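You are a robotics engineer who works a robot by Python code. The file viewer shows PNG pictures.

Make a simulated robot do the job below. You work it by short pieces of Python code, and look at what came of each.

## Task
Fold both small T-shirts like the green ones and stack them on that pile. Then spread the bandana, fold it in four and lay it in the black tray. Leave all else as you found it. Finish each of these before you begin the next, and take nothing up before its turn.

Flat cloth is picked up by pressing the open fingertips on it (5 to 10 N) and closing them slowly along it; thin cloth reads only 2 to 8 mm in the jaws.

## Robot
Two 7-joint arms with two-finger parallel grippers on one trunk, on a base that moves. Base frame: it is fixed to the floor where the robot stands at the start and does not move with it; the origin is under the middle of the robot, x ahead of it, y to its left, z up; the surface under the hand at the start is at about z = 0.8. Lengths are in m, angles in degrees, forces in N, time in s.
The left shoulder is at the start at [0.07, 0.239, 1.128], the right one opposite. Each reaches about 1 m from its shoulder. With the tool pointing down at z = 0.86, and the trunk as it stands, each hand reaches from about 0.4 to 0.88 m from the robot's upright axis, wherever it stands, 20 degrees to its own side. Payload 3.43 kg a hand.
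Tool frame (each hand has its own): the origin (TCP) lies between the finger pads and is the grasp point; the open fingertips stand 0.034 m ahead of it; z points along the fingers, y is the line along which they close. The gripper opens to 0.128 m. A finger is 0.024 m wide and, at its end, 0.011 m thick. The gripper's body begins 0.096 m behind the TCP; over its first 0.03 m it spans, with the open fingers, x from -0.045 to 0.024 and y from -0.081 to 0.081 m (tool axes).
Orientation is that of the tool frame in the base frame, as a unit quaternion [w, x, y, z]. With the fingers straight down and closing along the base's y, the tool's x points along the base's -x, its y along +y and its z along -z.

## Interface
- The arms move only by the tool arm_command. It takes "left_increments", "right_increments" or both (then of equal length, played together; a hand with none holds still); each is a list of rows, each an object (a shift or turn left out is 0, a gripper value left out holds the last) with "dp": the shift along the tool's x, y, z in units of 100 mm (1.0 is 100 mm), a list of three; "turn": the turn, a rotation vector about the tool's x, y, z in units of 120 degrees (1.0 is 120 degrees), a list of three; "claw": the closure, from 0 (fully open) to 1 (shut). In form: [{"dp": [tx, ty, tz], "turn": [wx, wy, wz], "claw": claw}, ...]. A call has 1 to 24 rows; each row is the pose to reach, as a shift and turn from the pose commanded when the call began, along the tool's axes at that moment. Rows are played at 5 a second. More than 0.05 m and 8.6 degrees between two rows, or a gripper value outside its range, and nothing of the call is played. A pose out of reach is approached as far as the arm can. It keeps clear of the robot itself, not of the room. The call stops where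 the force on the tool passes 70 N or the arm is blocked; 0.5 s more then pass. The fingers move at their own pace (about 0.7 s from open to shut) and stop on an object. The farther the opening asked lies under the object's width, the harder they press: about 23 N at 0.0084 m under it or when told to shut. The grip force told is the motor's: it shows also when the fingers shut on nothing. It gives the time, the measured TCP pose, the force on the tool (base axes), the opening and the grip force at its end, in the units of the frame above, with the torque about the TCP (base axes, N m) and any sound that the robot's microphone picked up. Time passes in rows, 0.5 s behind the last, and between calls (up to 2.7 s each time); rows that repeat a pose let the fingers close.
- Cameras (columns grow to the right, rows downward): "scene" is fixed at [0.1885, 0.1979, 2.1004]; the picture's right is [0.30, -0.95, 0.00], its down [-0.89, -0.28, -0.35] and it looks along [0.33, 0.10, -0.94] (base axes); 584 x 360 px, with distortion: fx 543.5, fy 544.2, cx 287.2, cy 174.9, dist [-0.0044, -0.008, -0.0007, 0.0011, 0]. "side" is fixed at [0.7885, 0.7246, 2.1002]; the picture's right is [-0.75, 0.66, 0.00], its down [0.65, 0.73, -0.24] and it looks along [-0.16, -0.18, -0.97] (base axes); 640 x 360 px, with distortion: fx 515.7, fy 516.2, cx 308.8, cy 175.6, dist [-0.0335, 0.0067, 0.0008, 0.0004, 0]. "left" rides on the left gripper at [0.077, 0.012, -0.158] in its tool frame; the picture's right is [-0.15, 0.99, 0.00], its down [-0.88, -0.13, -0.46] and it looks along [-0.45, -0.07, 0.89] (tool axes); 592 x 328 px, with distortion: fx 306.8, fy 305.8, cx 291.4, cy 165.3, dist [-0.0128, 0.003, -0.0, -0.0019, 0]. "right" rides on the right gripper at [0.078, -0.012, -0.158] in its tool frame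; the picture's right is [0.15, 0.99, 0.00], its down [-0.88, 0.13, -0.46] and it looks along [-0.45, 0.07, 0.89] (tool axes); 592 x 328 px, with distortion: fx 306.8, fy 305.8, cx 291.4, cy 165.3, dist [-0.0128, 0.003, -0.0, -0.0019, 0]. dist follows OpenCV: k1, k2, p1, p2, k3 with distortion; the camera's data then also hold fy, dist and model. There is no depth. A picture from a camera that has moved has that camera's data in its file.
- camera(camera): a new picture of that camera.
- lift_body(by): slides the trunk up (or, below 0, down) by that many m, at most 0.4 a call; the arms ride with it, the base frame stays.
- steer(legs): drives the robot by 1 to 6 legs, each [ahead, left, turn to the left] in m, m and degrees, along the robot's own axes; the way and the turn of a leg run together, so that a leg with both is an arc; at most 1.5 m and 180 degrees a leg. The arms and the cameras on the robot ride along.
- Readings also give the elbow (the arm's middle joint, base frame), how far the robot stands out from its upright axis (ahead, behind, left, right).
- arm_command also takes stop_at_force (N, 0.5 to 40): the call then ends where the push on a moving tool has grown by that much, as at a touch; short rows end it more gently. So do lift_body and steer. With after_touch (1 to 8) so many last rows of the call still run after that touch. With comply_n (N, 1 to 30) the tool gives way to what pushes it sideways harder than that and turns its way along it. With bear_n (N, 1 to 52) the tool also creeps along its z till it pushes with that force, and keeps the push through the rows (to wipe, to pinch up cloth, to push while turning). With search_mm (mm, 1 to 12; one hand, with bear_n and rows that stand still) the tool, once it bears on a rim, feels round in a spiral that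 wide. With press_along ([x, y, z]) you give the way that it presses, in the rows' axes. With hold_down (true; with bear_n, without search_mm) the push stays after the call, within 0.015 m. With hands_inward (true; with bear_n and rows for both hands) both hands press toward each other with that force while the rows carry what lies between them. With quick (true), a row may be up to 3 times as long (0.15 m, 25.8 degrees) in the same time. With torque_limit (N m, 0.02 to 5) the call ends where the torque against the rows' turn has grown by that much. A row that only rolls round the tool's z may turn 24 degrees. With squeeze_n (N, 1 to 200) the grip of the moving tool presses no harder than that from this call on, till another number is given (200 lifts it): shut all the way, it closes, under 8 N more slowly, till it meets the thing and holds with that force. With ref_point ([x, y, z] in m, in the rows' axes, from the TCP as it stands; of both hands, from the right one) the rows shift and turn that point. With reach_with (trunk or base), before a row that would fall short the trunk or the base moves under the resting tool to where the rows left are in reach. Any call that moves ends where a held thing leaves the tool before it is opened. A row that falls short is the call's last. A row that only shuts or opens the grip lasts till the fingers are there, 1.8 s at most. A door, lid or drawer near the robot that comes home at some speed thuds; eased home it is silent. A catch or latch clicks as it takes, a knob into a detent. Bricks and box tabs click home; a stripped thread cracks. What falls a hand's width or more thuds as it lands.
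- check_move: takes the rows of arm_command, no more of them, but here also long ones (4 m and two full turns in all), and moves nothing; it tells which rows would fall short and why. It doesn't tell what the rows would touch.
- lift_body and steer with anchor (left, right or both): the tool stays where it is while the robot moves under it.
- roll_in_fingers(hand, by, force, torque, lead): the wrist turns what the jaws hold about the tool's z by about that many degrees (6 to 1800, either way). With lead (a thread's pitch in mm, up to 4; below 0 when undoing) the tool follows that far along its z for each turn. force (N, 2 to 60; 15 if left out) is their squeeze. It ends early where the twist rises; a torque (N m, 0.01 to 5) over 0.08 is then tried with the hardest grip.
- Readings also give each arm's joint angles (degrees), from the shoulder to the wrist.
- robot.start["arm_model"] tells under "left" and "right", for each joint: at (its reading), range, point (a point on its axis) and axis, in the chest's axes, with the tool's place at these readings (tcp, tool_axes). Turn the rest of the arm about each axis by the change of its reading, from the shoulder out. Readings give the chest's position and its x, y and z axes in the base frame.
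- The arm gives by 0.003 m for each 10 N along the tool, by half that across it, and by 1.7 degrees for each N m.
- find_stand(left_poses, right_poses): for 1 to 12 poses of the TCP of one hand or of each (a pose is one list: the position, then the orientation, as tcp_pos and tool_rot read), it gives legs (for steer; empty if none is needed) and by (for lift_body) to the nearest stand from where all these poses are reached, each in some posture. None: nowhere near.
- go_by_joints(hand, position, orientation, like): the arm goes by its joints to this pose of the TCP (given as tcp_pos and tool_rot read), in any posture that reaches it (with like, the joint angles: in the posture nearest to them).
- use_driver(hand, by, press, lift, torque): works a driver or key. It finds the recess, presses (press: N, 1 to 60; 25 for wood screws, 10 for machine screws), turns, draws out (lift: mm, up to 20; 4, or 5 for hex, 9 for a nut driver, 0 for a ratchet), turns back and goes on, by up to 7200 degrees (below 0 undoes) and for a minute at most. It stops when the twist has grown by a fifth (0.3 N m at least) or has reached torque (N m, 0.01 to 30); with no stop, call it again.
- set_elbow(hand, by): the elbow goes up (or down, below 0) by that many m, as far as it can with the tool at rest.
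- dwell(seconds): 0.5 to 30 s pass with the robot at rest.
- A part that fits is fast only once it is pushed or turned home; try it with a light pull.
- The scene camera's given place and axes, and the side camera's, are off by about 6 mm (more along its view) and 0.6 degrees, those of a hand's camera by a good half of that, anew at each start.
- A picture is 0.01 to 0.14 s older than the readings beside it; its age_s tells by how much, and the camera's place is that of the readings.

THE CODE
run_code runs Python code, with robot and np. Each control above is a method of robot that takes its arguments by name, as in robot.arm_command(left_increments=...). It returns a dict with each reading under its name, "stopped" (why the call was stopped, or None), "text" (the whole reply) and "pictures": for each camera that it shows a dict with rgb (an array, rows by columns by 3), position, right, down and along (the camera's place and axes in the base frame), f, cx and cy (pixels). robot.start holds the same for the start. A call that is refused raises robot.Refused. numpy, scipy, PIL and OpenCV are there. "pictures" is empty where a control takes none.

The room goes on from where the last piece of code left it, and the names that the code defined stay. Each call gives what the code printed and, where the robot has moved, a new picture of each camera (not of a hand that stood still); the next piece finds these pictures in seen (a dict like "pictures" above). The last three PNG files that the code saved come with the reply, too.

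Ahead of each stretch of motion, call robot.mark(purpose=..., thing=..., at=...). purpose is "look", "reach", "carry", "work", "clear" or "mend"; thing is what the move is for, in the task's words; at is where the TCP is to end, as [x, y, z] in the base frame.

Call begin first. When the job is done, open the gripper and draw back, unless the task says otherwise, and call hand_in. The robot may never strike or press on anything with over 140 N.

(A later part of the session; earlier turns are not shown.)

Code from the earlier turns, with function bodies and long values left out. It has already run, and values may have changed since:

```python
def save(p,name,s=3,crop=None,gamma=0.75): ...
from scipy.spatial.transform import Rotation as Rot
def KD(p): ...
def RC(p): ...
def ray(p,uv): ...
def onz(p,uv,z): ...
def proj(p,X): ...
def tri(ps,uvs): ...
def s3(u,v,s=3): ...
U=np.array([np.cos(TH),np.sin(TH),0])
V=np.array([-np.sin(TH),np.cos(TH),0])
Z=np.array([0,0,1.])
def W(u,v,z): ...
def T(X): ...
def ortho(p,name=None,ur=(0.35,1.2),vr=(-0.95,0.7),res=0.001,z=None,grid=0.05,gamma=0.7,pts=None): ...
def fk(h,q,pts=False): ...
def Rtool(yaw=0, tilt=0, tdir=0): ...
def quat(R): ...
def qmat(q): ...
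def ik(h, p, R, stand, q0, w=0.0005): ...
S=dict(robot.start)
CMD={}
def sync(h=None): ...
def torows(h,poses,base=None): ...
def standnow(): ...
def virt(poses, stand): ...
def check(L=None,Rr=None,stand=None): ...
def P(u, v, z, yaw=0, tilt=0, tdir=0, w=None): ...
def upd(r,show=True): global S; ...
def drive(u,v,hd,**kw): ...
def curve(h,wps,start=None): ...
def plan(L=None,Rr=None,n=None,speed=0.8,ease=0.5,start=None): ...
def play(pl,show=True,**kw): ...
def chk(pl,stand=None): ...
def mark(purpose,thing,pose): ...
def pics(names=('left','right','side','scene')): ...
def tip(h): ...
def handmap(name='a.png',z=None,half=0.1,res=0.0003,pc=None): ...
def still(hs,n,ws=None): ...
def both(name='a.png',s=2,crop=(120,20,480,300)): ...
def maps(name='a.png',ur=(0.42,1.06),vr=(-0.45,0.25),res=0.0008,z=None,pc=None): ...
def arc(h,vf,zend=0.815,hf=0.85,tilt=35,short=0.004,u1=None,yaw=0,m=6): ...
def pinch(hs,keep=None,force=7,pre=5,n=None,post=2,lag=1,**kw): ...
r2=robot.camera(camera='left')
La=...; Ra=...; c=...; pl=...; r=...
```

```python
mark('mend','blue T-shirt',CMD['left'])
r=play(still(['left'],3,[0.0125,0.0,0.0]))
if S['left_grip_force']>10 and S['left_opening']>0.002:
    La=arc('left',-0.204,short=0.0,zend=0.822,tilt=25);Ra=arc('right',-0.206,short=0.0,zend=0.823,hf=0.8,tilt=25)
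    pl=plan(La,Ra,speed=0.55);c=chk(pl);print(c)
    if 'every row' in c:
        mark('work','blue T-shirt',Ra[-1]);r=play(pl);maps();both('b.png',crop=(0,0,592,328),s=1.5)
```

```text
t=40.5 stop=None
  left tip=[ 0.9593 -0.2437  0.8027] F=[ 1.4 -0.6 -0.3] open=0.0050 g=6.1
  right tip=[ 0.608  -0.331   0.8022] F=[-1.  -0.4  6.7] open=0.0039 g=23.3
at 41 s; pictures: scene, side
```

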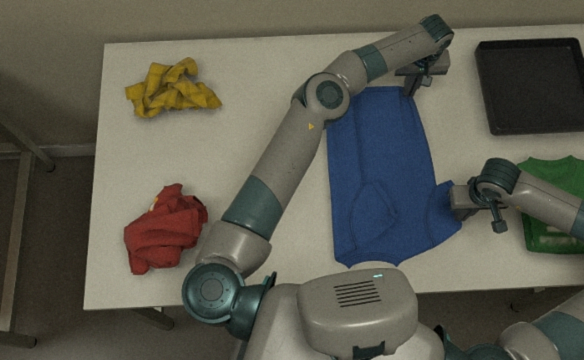

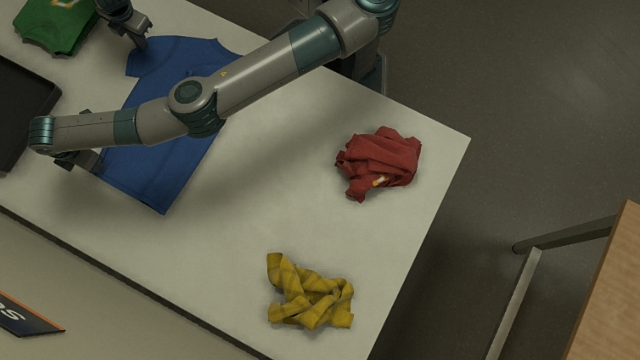

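```python
sync()
La=arc('left',-0.204,short=0.0,zend=0.822,tilt=25);Ra=arc('right',-0.206,short=0.0,zend=0.823,hf=0.8,tilt=25)
pl=plan(La,Ra,speed=0.55);c=chk(pl);print(c)
if 'every row' in c:
    mark('work','blue T-shirt',Ra[-1]);r=play(pl);maps();both('b.png',crop=(0,0,592,328),s=1.5)
```

```text
N=15 every row is in reach
t=44.8 stop=None
  left tip=[ 0.9585 -0.163   0.8167] F=[ 1.4 -0.7 -0.3] open=0.0050 g=5.5
  right tip=[ 0.6068 -0.0806  0.8203] F=[-0.5  0.2  0.1] open=0.0039 g=23.1
at 45 s; pictures: scene, right, left, side, a.png, b.png
```

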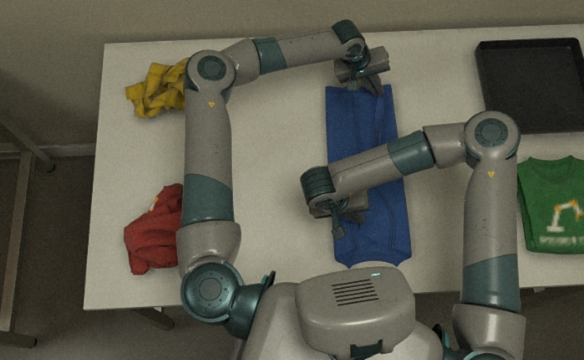

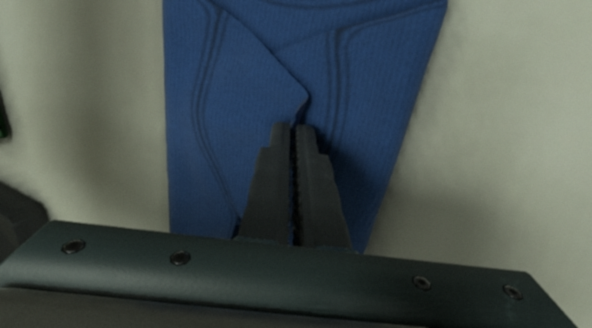

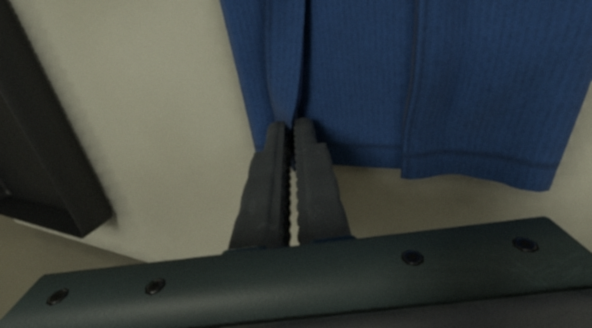

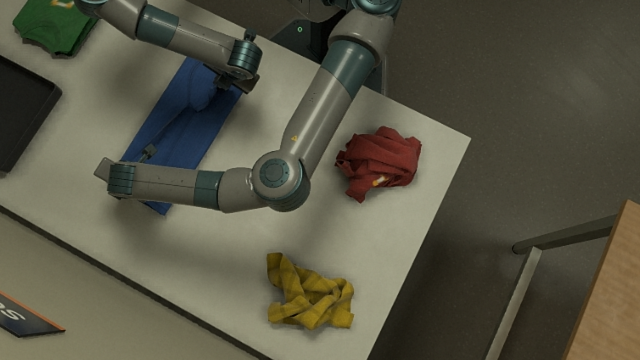

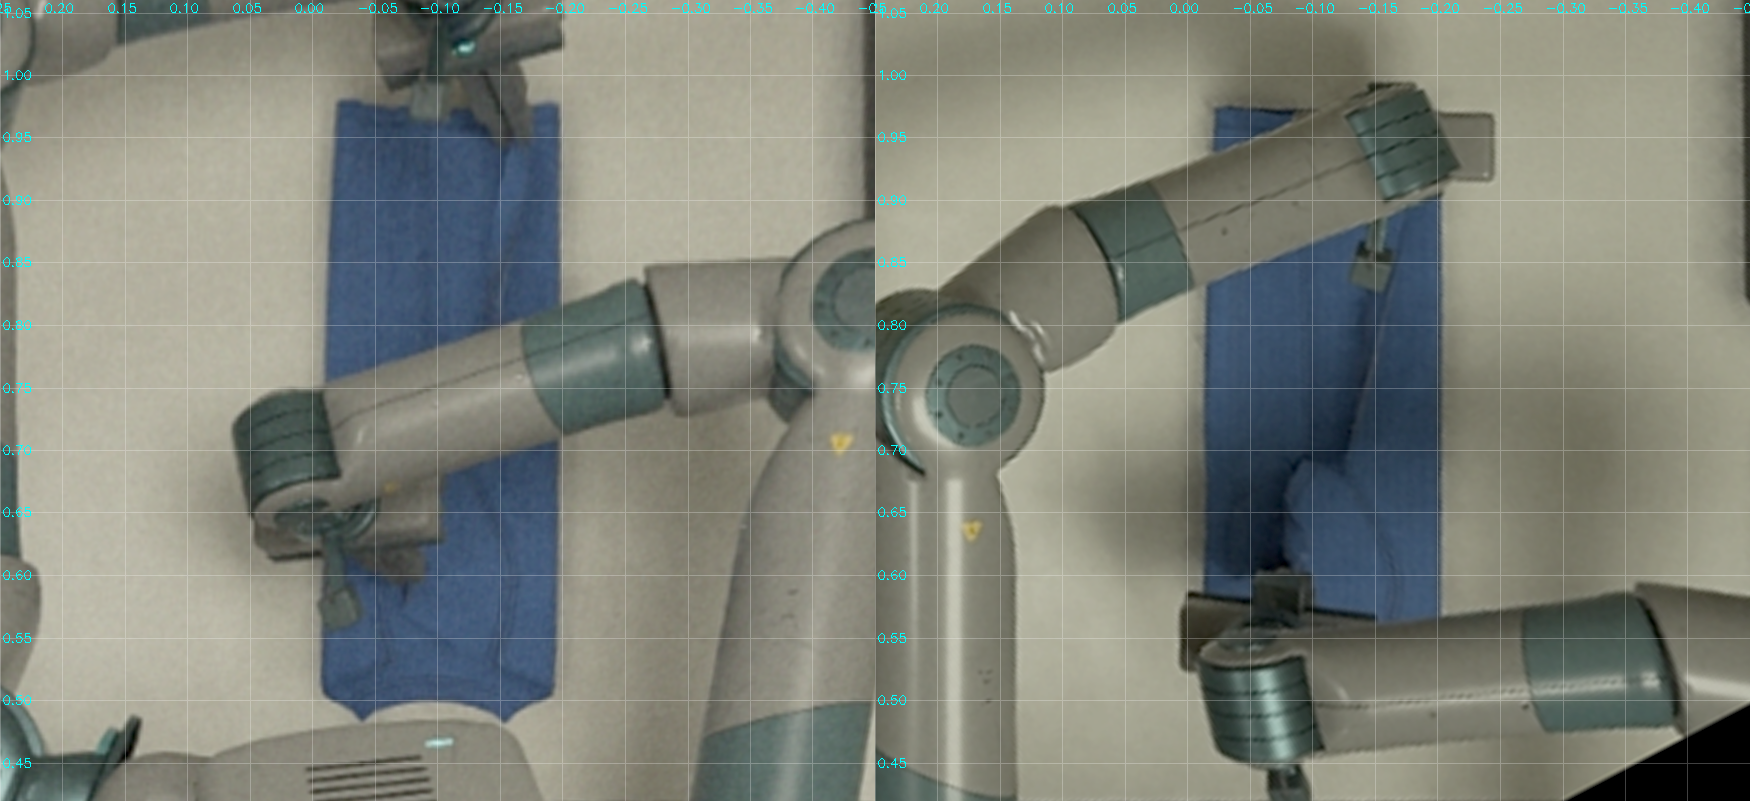

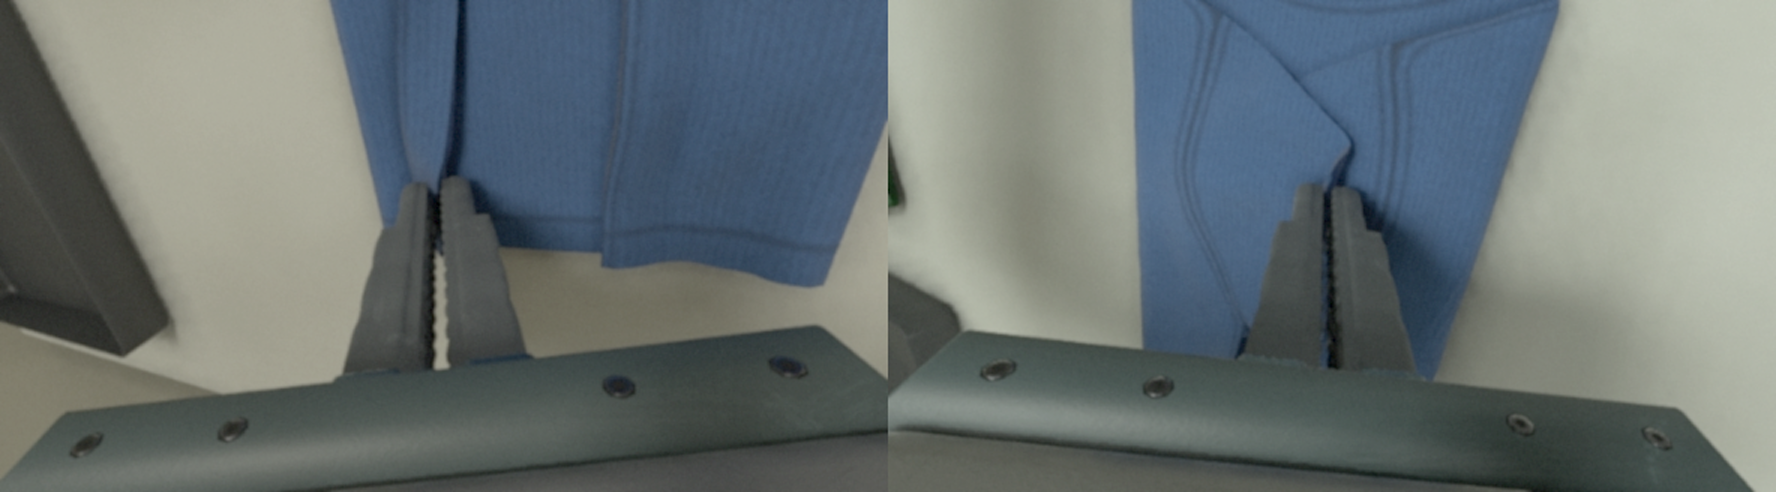

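```python
La=[P(0.959,-0.163,0.826,0,12,-90,w=0.028),P(0.959,-0.152,0.824,0,4,90,w=0.03),P(0.959,-0.105,0.826,0,14,90),P(0.95,-0.07,0.87,0,10,90)]
Ra=[P(0.607,-0.080,0.828,0,12,-90,w=0.028),P(0.607,-0.068,0.825,0,4,90,w=0.03),P(0.607,-0.015,0.825,0,14,90),P(0.607,0.0,0.87,0,10,90)]
pl=plan(La,Ra,n=14);c=chk(pl);print(c)
if 'every row' in c:
    mark('clear','blue T-shirt',Ra[-1]);r=play(pl);maps();both('b.png',crop=(0,0,592,328),s=1.5)
```

```text
N=14 every row is in reach
t=48.2 stop=None
  left tip=[ 0.9486 -0.0688  0.8643] F=[ 1.8  0.4 -1.5] open=0.0280 g=0.0
  right tip=[ 0.6061 -0.0001  0.8671] F=[ 0.6  0.3 -0.6] open=0.0283 g=0.0
at 48 s; pictures: scene, right, left, side, a.png, b.png
```

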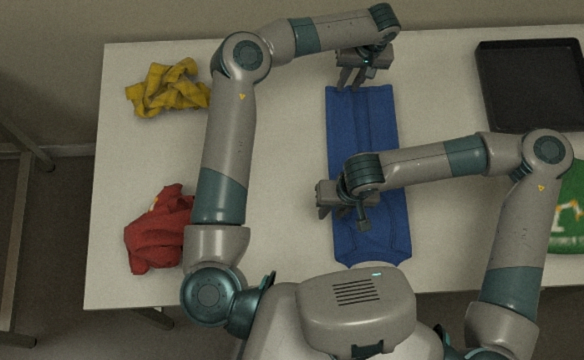

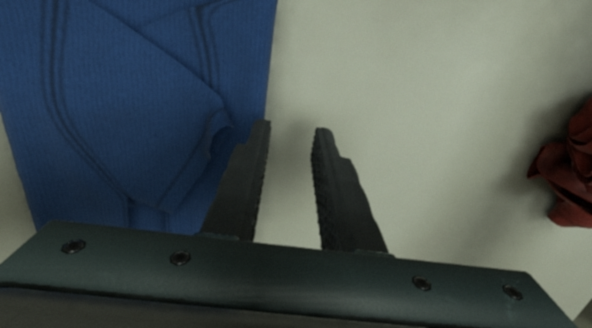

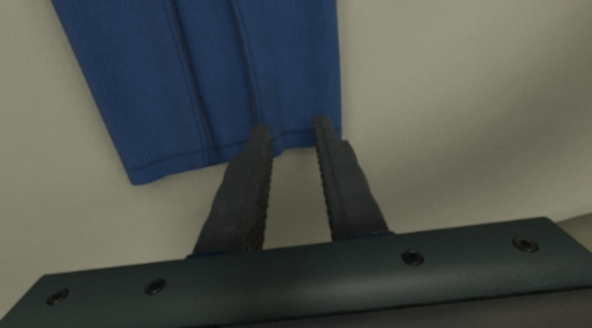

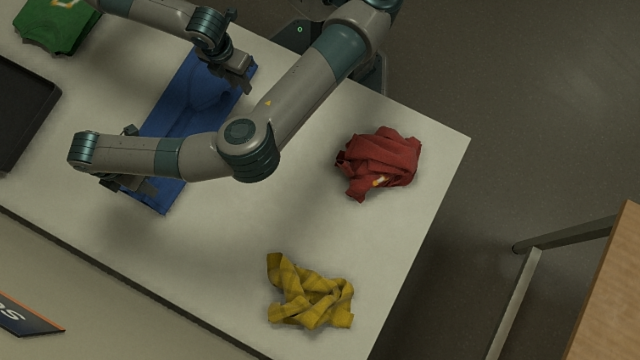

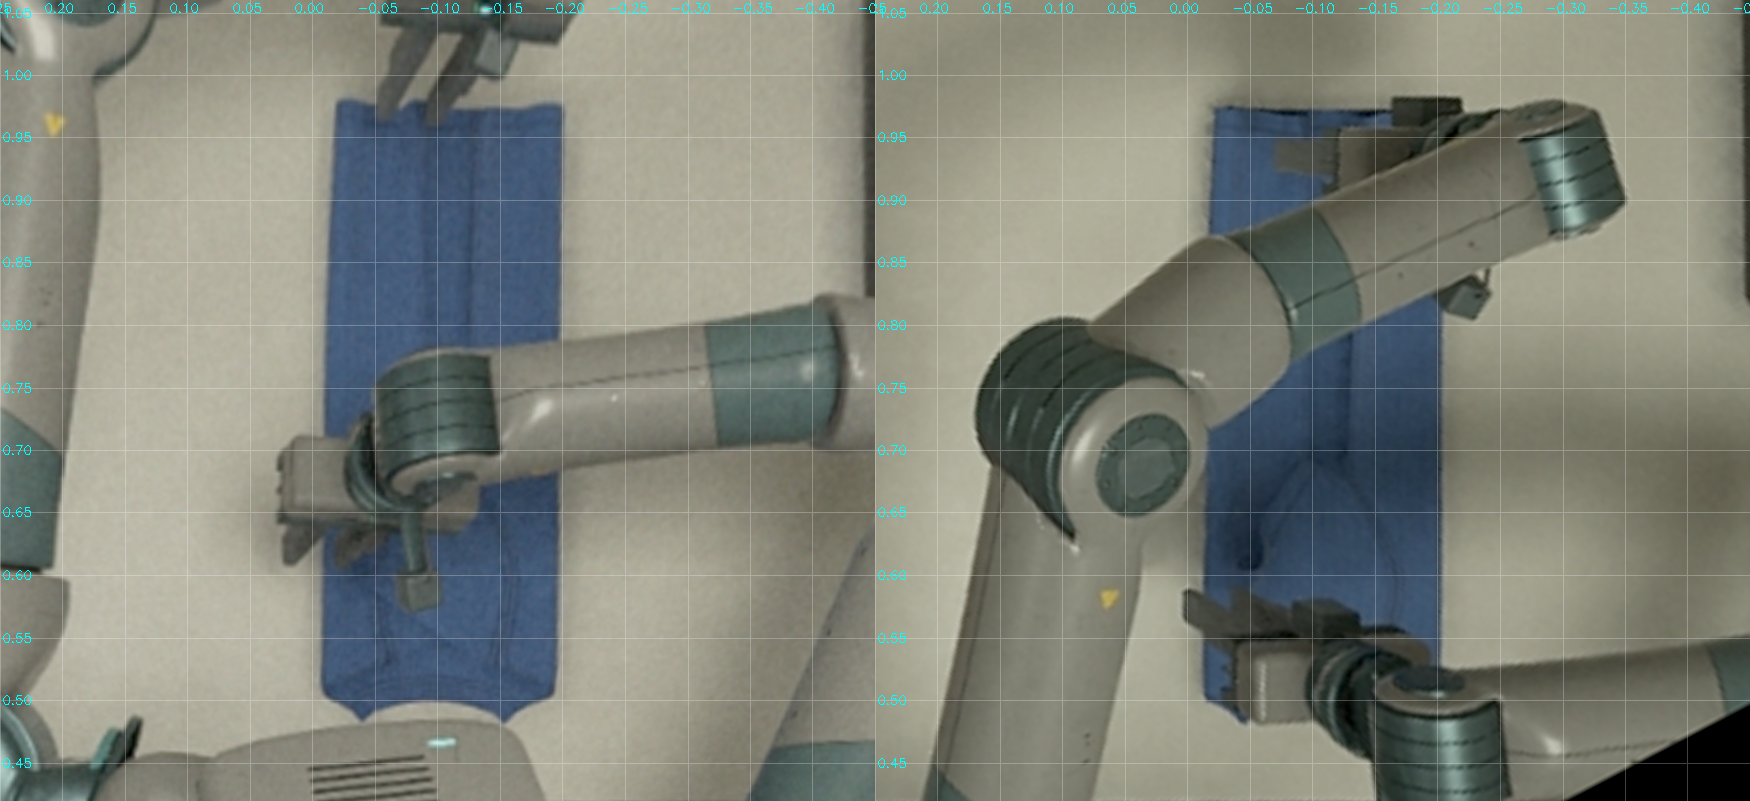

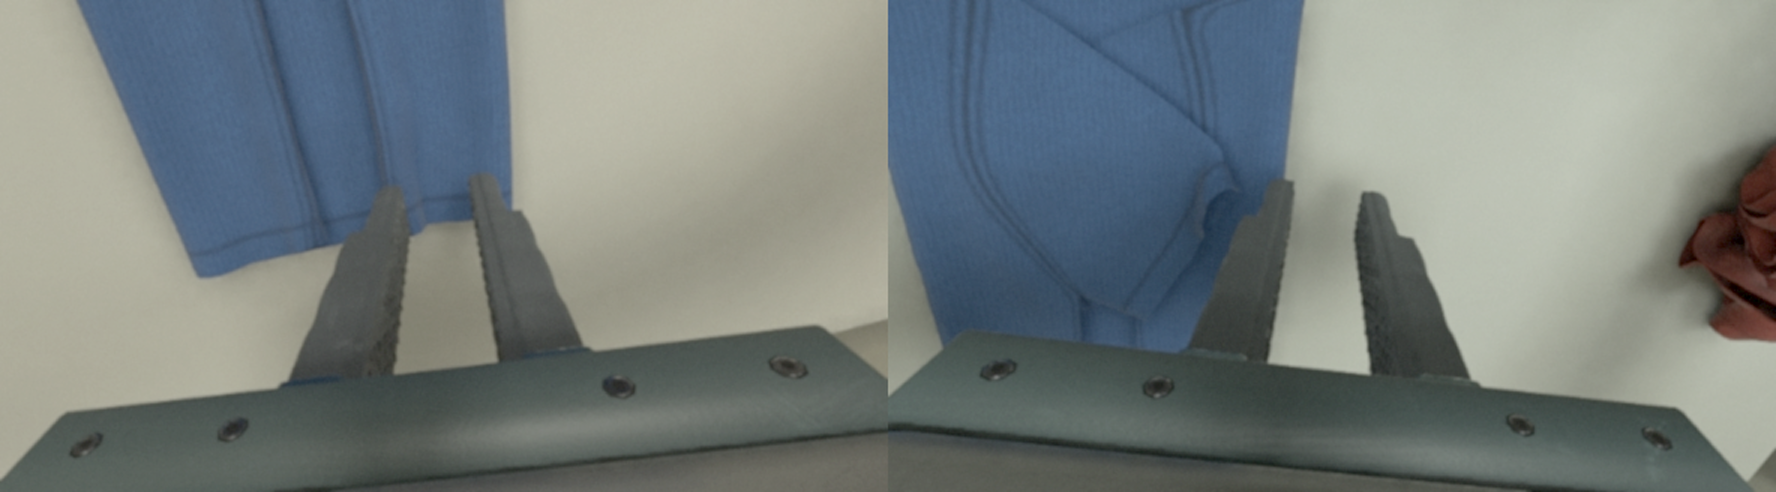

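```python
def Q(u,v,z,yaw=0,pu=0,pv=0,w=None):
    # fingers lean by pv toward +v, then by pu toward +u
    R=Rot.from_rotvec(np.cross(-Z,U)*np.radians(pu)).as_matrix()@Rtool(yaw,pv,90)
    return (W(u,v,z)-0.034*R[:,2],R,w)
def pair(u,z,vl,vr,pu=0,lean=12,w=None,ur=None):
    return Q(u,vl,z,-90,pu,-lean,w),Q(u if ur is None else ur,vr,z,-90,pu,lean,w)
def seq(lst): return [a for a,b in lst],[b for a,b in lst]
half=[pair(0.944,0.85,-0.048,-0.17),pair(0.944,0.804,-0.048,-0.17),pair(0.736,0.94,-0.045,-0.167,8),pair(0.551,0.828,-0.043,-0.165,15),pair(0.5,0.83,-0.043,-0.165,-10),pair(0.54,0.81,-0.035,-0.17),pair(0.6,1.1,-0.035,-0.17)]
lay=[pair(0.5,1.1,-0.505,-0.64),pair(0.58,1.0,-0.505,-0.64,-15),pair(0.68,0.86,-0.505,-0.64,-35),pair(0.76,0.87,-0.505,-0.64,0)]
for st in [(0.19,-0.15,0,1.2),(0.2,-0.2,-10,1.25),(0.22,-0.2,-20,1.25),(0.2,-0.15,-20,1.2),(0.2,-0.28,0,1.25)]:
    print(st);print('  ',check(*seq(half),st));print('  ',check(*seq([half[-1]]+lay),st))
```

```text
(0.19, -0.15, 0, 1.2)
   left hand would fall short: row 4, 5, 7 (row 4: joint 4 at its end (1 is at the shoulder); short by 0.074 m and 3.0 degrees; another posture of the arm reaches the last pose; with reach_with the robot looks for a place from which the rows are in reach)
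right hand would fall short: row 4 (row 4: joint 4 at its end (1 is at the shoulder); short by 0.021 m and 1.0 degrees; another posture of the arm reaches the last pose; with reach_with the robot looks for a place from which the rows are in reach)
   left hand would fall short: row 2, 3, 4, 5 (row 2: the arm would meet the robot's body; short by 0.032 m and 0.0 degrees; no clear posture reaches the last pose from here; it does with the base 0.0 m ahead and -0.1 to the left; with reach_with the robot looks for a place from which the rows are in reach)
(0.2, -0.2, -10, 1.25)
   left hand would fall short: row 4, 5, 6, 7 (row 4: joint 4 at its end (1 is at the shoulder); short by 0.129 m and 4.0 degrees; the last pose is in reach with the trunk moved by -0.05 m; with reach_with the robot looks for a place from which the rows are in reach)
   left hand would fall short: row 1, 2 (row 1: joint 4 at its end (1 is at the shoulder); short by 0.006 m and 1.0 degrees; another posture of the arm reaches the last pose; with reach_with the robot looks for a place from which the rows are in reach)
(0.22, -0.2, -20, 1.25)
   left hand would fall short: row 4, 5, 6, 7 (row 4: joint 4 at its end (1 is at the shoulder); short by 0.196 m and 7.0 degrees; the last pose is in reach with the trunk moved by -0.1 m; with reach_with the robot looks for a place from which the rows are in reach)
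right hand would fall short: row 1, 2 (row 1: joint 2 at its end (1 is at the shoulder); short by 0.025 m and 5.0 degrees; another posture of the arm reaches the last pose; with reach_with the robot looks for a place from which the rows are in reach)
   left hand would fall short: row 1, 2 (row 1: joint 4 at its end (1 is at the shoulder); short by 0.102 m and 21.0 degrees; another posture of the arm reaches the last pose; with reach_with the robot looks for a place from which the rows are in reach)
(0.2, -0.15, -20, 1.2)
   left hand would fall short: row 4, 5, 6, 7 (row 4: joint 4 at its end (1 is at the shoulder); short by 0.18 m and 6.0 degrees; the last pose is in reach with the trunk moved by -0.05 m; with reach_with the robot looks for a place from which the rows are in reach)
right hand would fall short: row 1, 2 (row 1: joint 2 at its end (1 is at the shoulder); short by 0.017 m and 4.0 degrees; another posture of the arm reaches the last pose; with reach_with the robot looks for a place from which the rows are in reach)
   left hand would fall short: row 1, 2 (row 1: joint 4 at its end (1 is at the shoulder); short by 0.03 m and 6.0 degrees; another posture of the arm reaches the last pose; with reach_with the robot looks for a place from which the rows are in reach)
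(0.2, -0.28, 0, 1.25)
   left hand would fall short: row 4, 5, 7 (row 4: joint 4 at its end (1 is at the shoulder); short by 0.067 m and 3.0 degrees; another posture of the arm reaches the last pose; with reach_with the robot looks for a place from which the rows are in reach)
   left hand would fall short: row 2, 3 (row 2: the arm would meet the other arm; short by 0.149 m and 0.0 degrees; another posture of the arm reaches the last pose; with reach_with the robot looks for a place from which the rows are in reach)
right hand would fall short: row 2, 3 (row 2: joint 4 at its end (1 is at the shoulder); short by 0.253 m and 0.0 degrees; another posture of the arm reaches the last pose; with reach_with the robot looks for a place from which the rows are in reach)
at 48 s; pictures: scene, side
```

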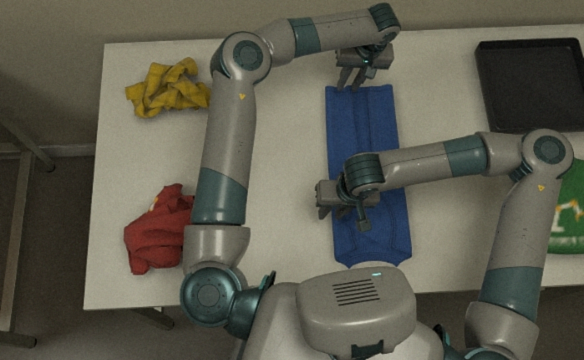

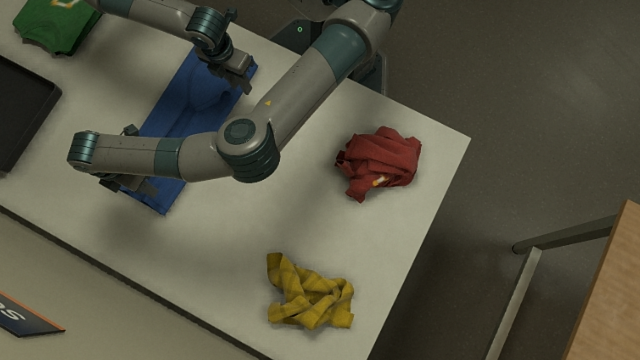

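```python
half=[pair(0.944,0.85,-0.048,-0.17),pair(0.944,0.804,-0.048,-0.17),pair(0.736,0.94,-0.045,-0.167,8),pair(0.551,0.828,-0.043,-0.165,10),pair(0.5,0.83,-0.043,-0.165,-10),pair(0.54,0.81,-0.035,-0.17),pair(0.6,1.1,-0.035,-0.17)]
for st in [(0.13,-0.11,0,1.128),(0.145,-0.11,0,1.128),(0.15,-0.11,0,1.2),(0.16,-0.11,0,1.25)]:
    print(st,check(*seq(half),st))
for st in [(0.1,-0.57,0,1.128),(0.1,-0.45,0,1.128),(0.13,-0.38,-15,1.128),(0.13,-0.3,-30,1.128)]:
    print(st,check(*seq(lay),st))
```

```text
(0.13, -0.11, 0, 1.128) every row is in reach
(0.145, -0.11, 0, 1.128) every row is in reach
(0.15, -0.11, 0, 1.2) every row is in reach
(0.16, -0.11, 0, 1.25) every row is in reach
(0.1, -0.57, 0, 1.128) every row is in reach
(0.1, -0.45, 0, 1.128) every row is in reach
(0.13, -0.38, -15, 1.128) every row is in reach
(0.13, -0.3, -30, 1.128) right hand would fall short: row 3 (row 3: joint 6 at its end (1 is at the shoulder); short by 0.007 m and 1.0 degrees; another posture of the arm reaches the last pose; with reach_with the robot looks for a place from which the rows are in reach)
at 48 s; pictures: scene, side
```

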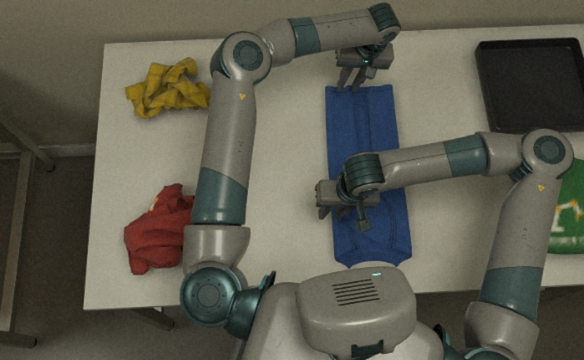

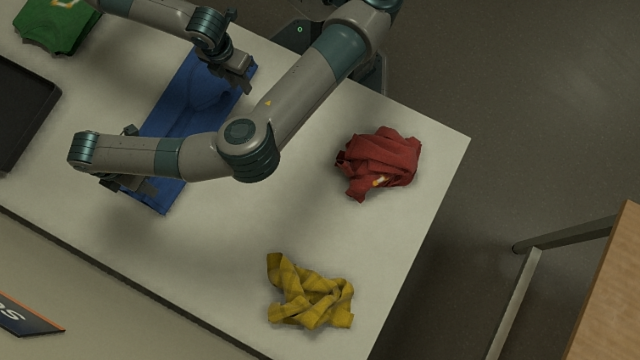

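```python
hp=pair(0.946,0.84,-0.048,-0.17,w=0.044)
mark('reach','blue T-shirt',hp[0])
r=drive(0.14,-0.11,0)
tl,tr=tip('left'),tip('right')
La=[Q(0.9,0.02,0.885,-45,0,-6,w=0.044),hp[0]];Ra=[Q(0.72,-0.15,0.895,-45,0,10,w=0.044),hp[1]]
pl=plan(La,Ra);c=chk(pl);print(c)
if 'every row' in c:
    r=play(pl);maps();handmap('b.png',z=0.807)
```

```text
t=50.1 stop=None
  left tip=[0.844  0.0292 0.8651] F=[ 0.3  0.4 -0.6] open=0.0280 g=0.0
  right tip=[ 0.4983 -0.0222  0.8675] F=[ 0.7  0.5 -0.4] open=0.0283 g=0.1
stand [ 0.14 -0.11 -0.3   1.13]
N=18 every row is in reach
t=55.3 stop=None
  left tip=[ 0.9462 -0.0473  0.8402] F=[ 1.  -0.2 -0.2] open=0.0431 g=0.0
  right tip=[ 0.9464 -0.1691  0.84  ] F=[-0.1  0.9 -0.9] open=0.0434 g=0.1
at 55 s; pictures: scene, right, left, side, a.png, b.png
```

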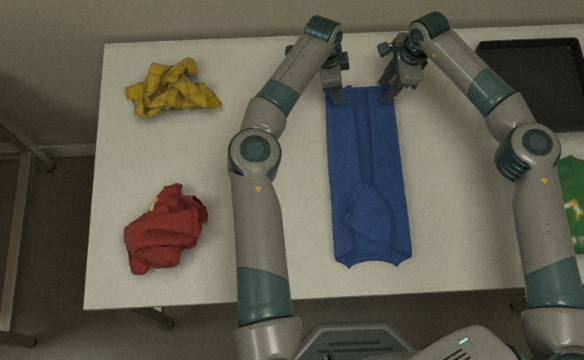

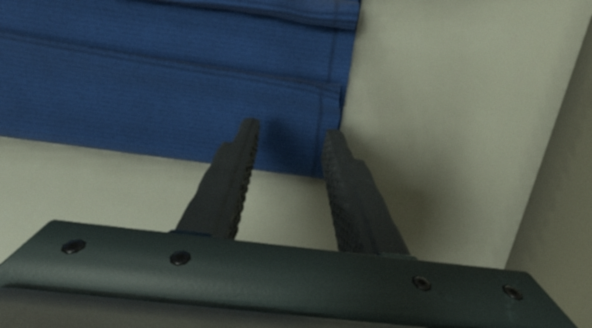

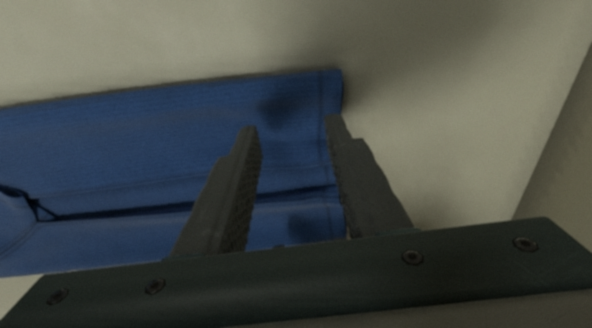

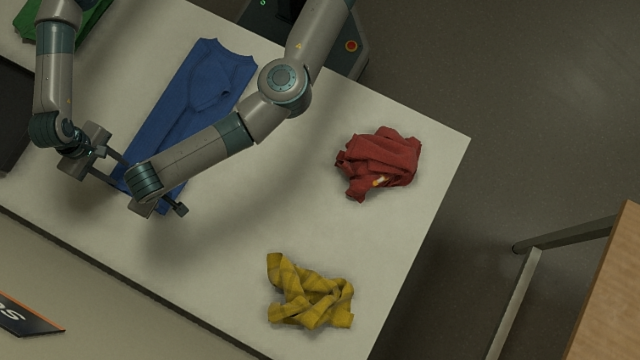

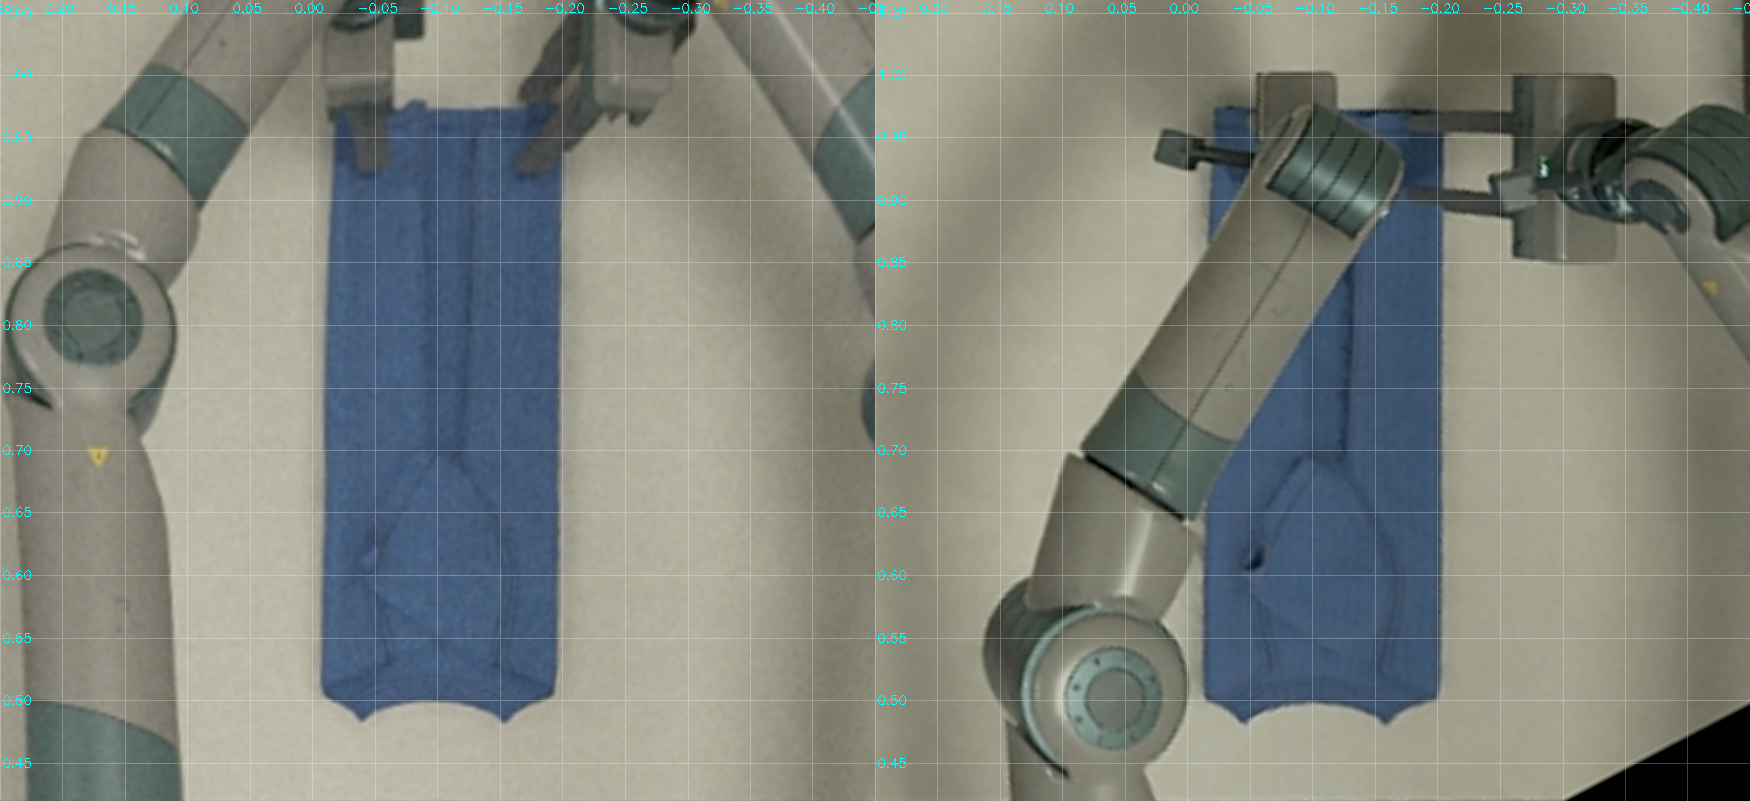

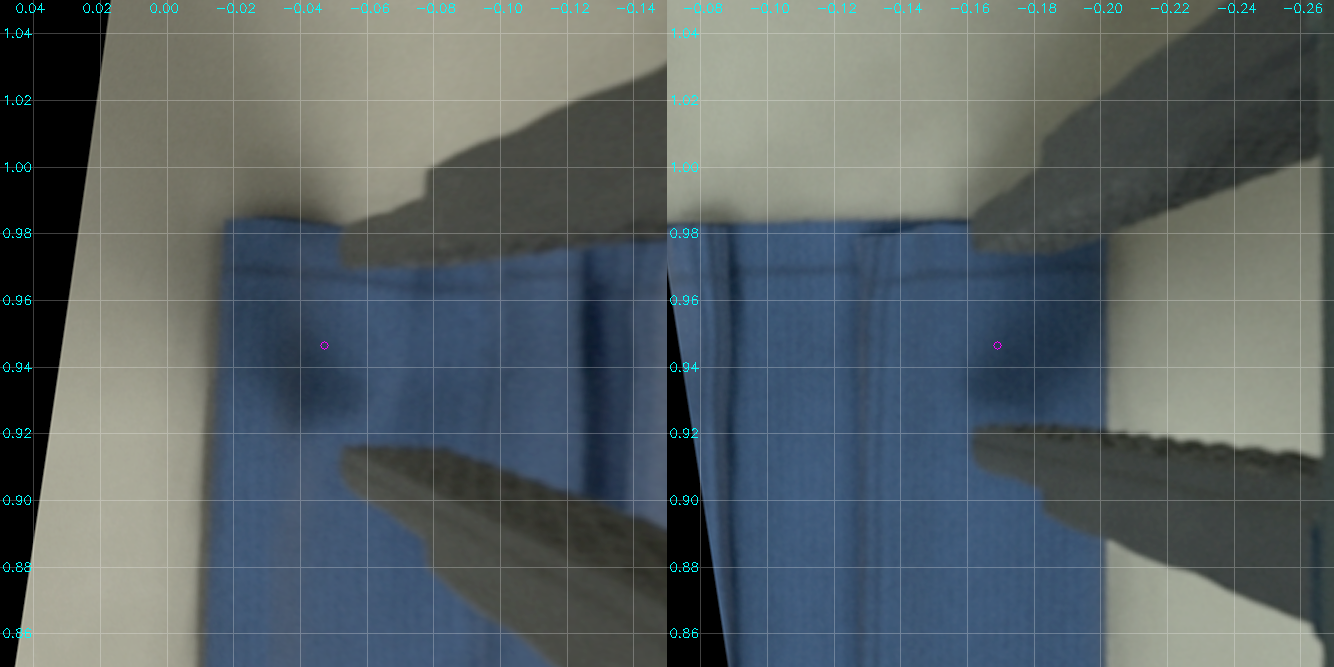

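```python
def pinch(hs,keep=None,force=7,pre=5,n=None,post=2,lag=1,wend=0.015,wfin=0.005,**kw):
    w0={h:S[h+'_opening'] for h in hs}
    n=n or max(2,int(np.ceil((max(w0.values())-wend)/0.0075)))
    pl={}
    for h in hs:
        p,R,wc=CMD[h];d=np.zeros(3)
        if keep and keep.get(h) is not None: d=keep[h][0]*U+keep[h][1]*V
        mid=[w0[h]+(wend-w0[h])*i/n for i in range(1,n+1)]
        ws=[wc]*pre+mid+[0.0]*(1+post)
        sh=[0.0]*pre+[(w0[h]-w)/2 for w in mid]+[(w0[h]-wfin)/2]*(1+post+lag);sh=sh[lag:]
        pl[h]=[(p+d*s,R,w) for s,w in zip(sh,ws)]
    return play(pl,bear_n=force,**kw)
hp=pair(0.949,0.813,-0.047,-0.171)
mark('reach','blue T-shirt',hp[0]);r=play(plan([hp[0]],[hp[1]],n=3))
mark('work','blue T-shirt',hp[0]);r=pinch(['left','right'],keep={'left':(-1,0),'right':(-1,0)},force=8,wend=0.018,wfin=0.008)
maps();both('b.png',crop=(0,0,592,328),s=1.5)
```

```text
t=56.4 stop=None
  left tip=[ 0.95   -0.0465  0.8133] F=[ 1.5 -0.  -0.7] open=0.0431 g=0.0
  right tip=[ 0.9494 -0.1698  0.813 ] F=[0.1 0.8 0. ] open=0.0434 g=0.0
t=59.4 stop=None
  left tip=[ 0.9325 -0.0483  0.8059] F=[2.4 0.3 8.3] open=0.0073 g=15.2
  right tip=[ 0.932  -0.1672  0.8063] F=[2.9 0.  7.9] open=0.0062 g=14.4
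at 60 s; pictures: scene, right, left, side, a.png, b.png
```

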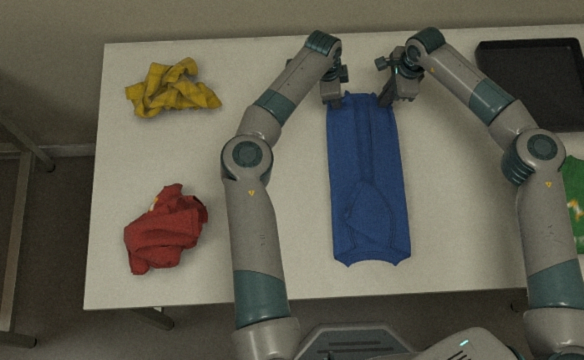

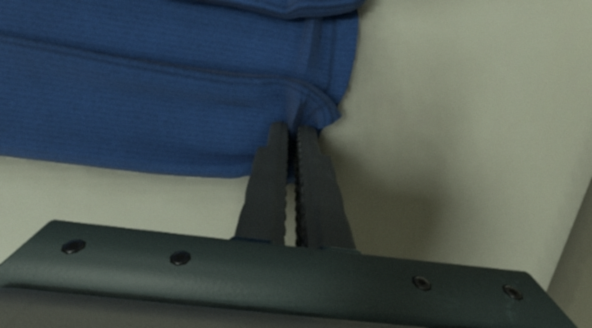

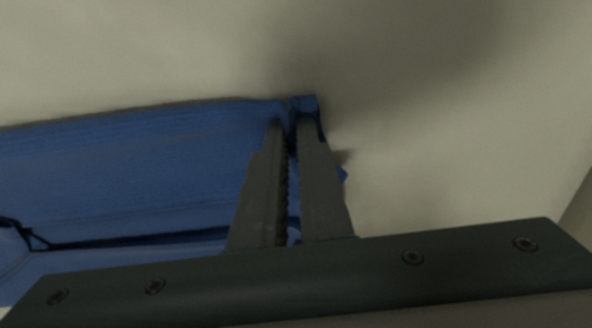

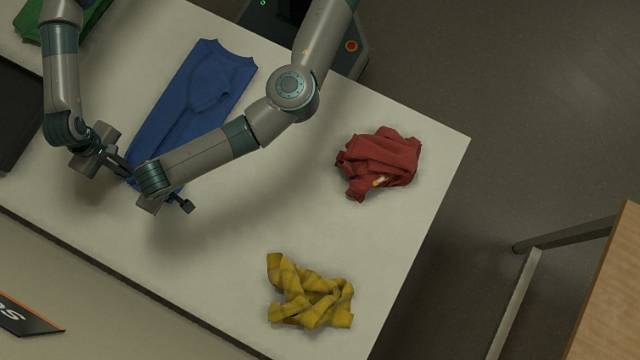

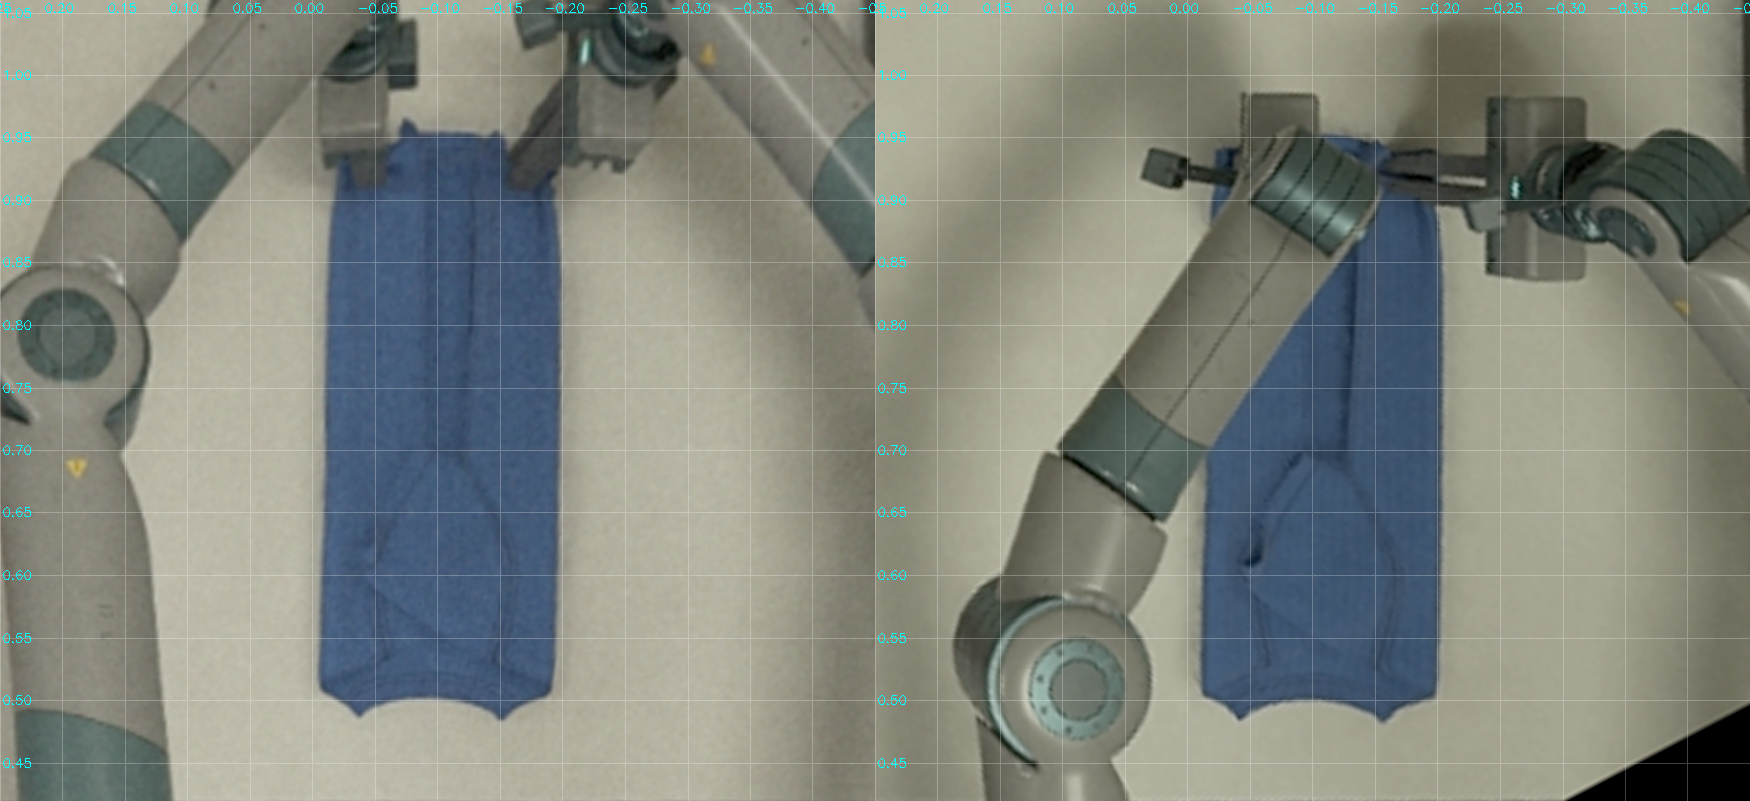

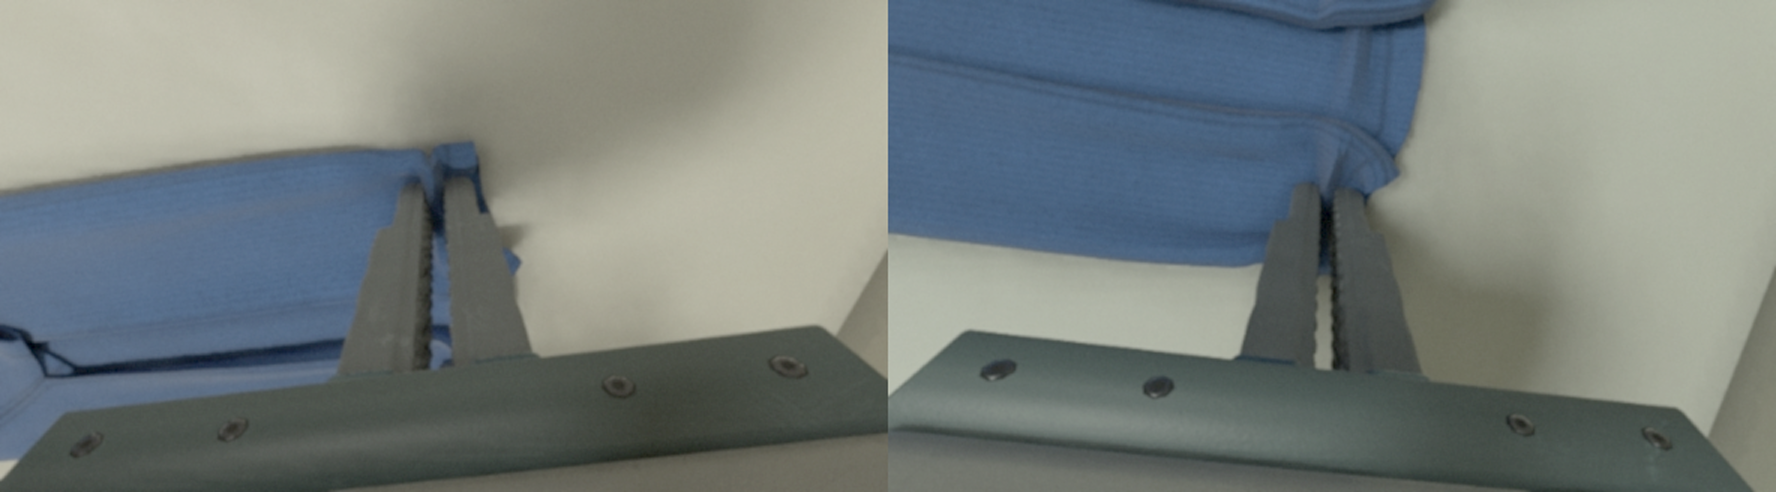

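```python
def halfarc(u0,u1,v0,v1,z0,z1,hf=0.7,pu=10,m=6,lean=12):
    out=[]
    for a in np.linspace(0,np.pi,m+1)[1:]:
        f=a/np.pi;r=(u0-u1)/2
        out.append(pair((u0+u1)/2+r*np.cos(a),z0+(z1-z0)*f+abs(r)*hf*np.sin(a),v0[0]+(v1[0]-v0[0])*f,v0[1]+(v1[1]-v0[1])*f,pu*min(1,f*1.5),lean))
    return out
w=halfarc(0.932,0.562,(-0.047,-0.168),(-0.042,-0.165),0.808,0.835)
pl=plan(*seq(w),speed=0.6);c=chk(pl);print(c)
if 'every row' in c:
    mark('work','blue T-shirt',w[-1][0]);r=play(pl);maps();both('b.png',crop=(0,0,592,328),s=1.5)
```

```text
N=19 every row is in reach
t=64.9 stop=None
  left tip=[ 0.5619 -0.0421  0.8315] F=[ 1.1 -0.6  0.7] open=0.0067 g=14.3
  right tip=[ 0.562  -0.1665  0.8327] F=[-0.7  1.4  0.7] open=0.0053 g=22.8
at 65 s; pictures: scene, right, left, side, a.png, b.png
```

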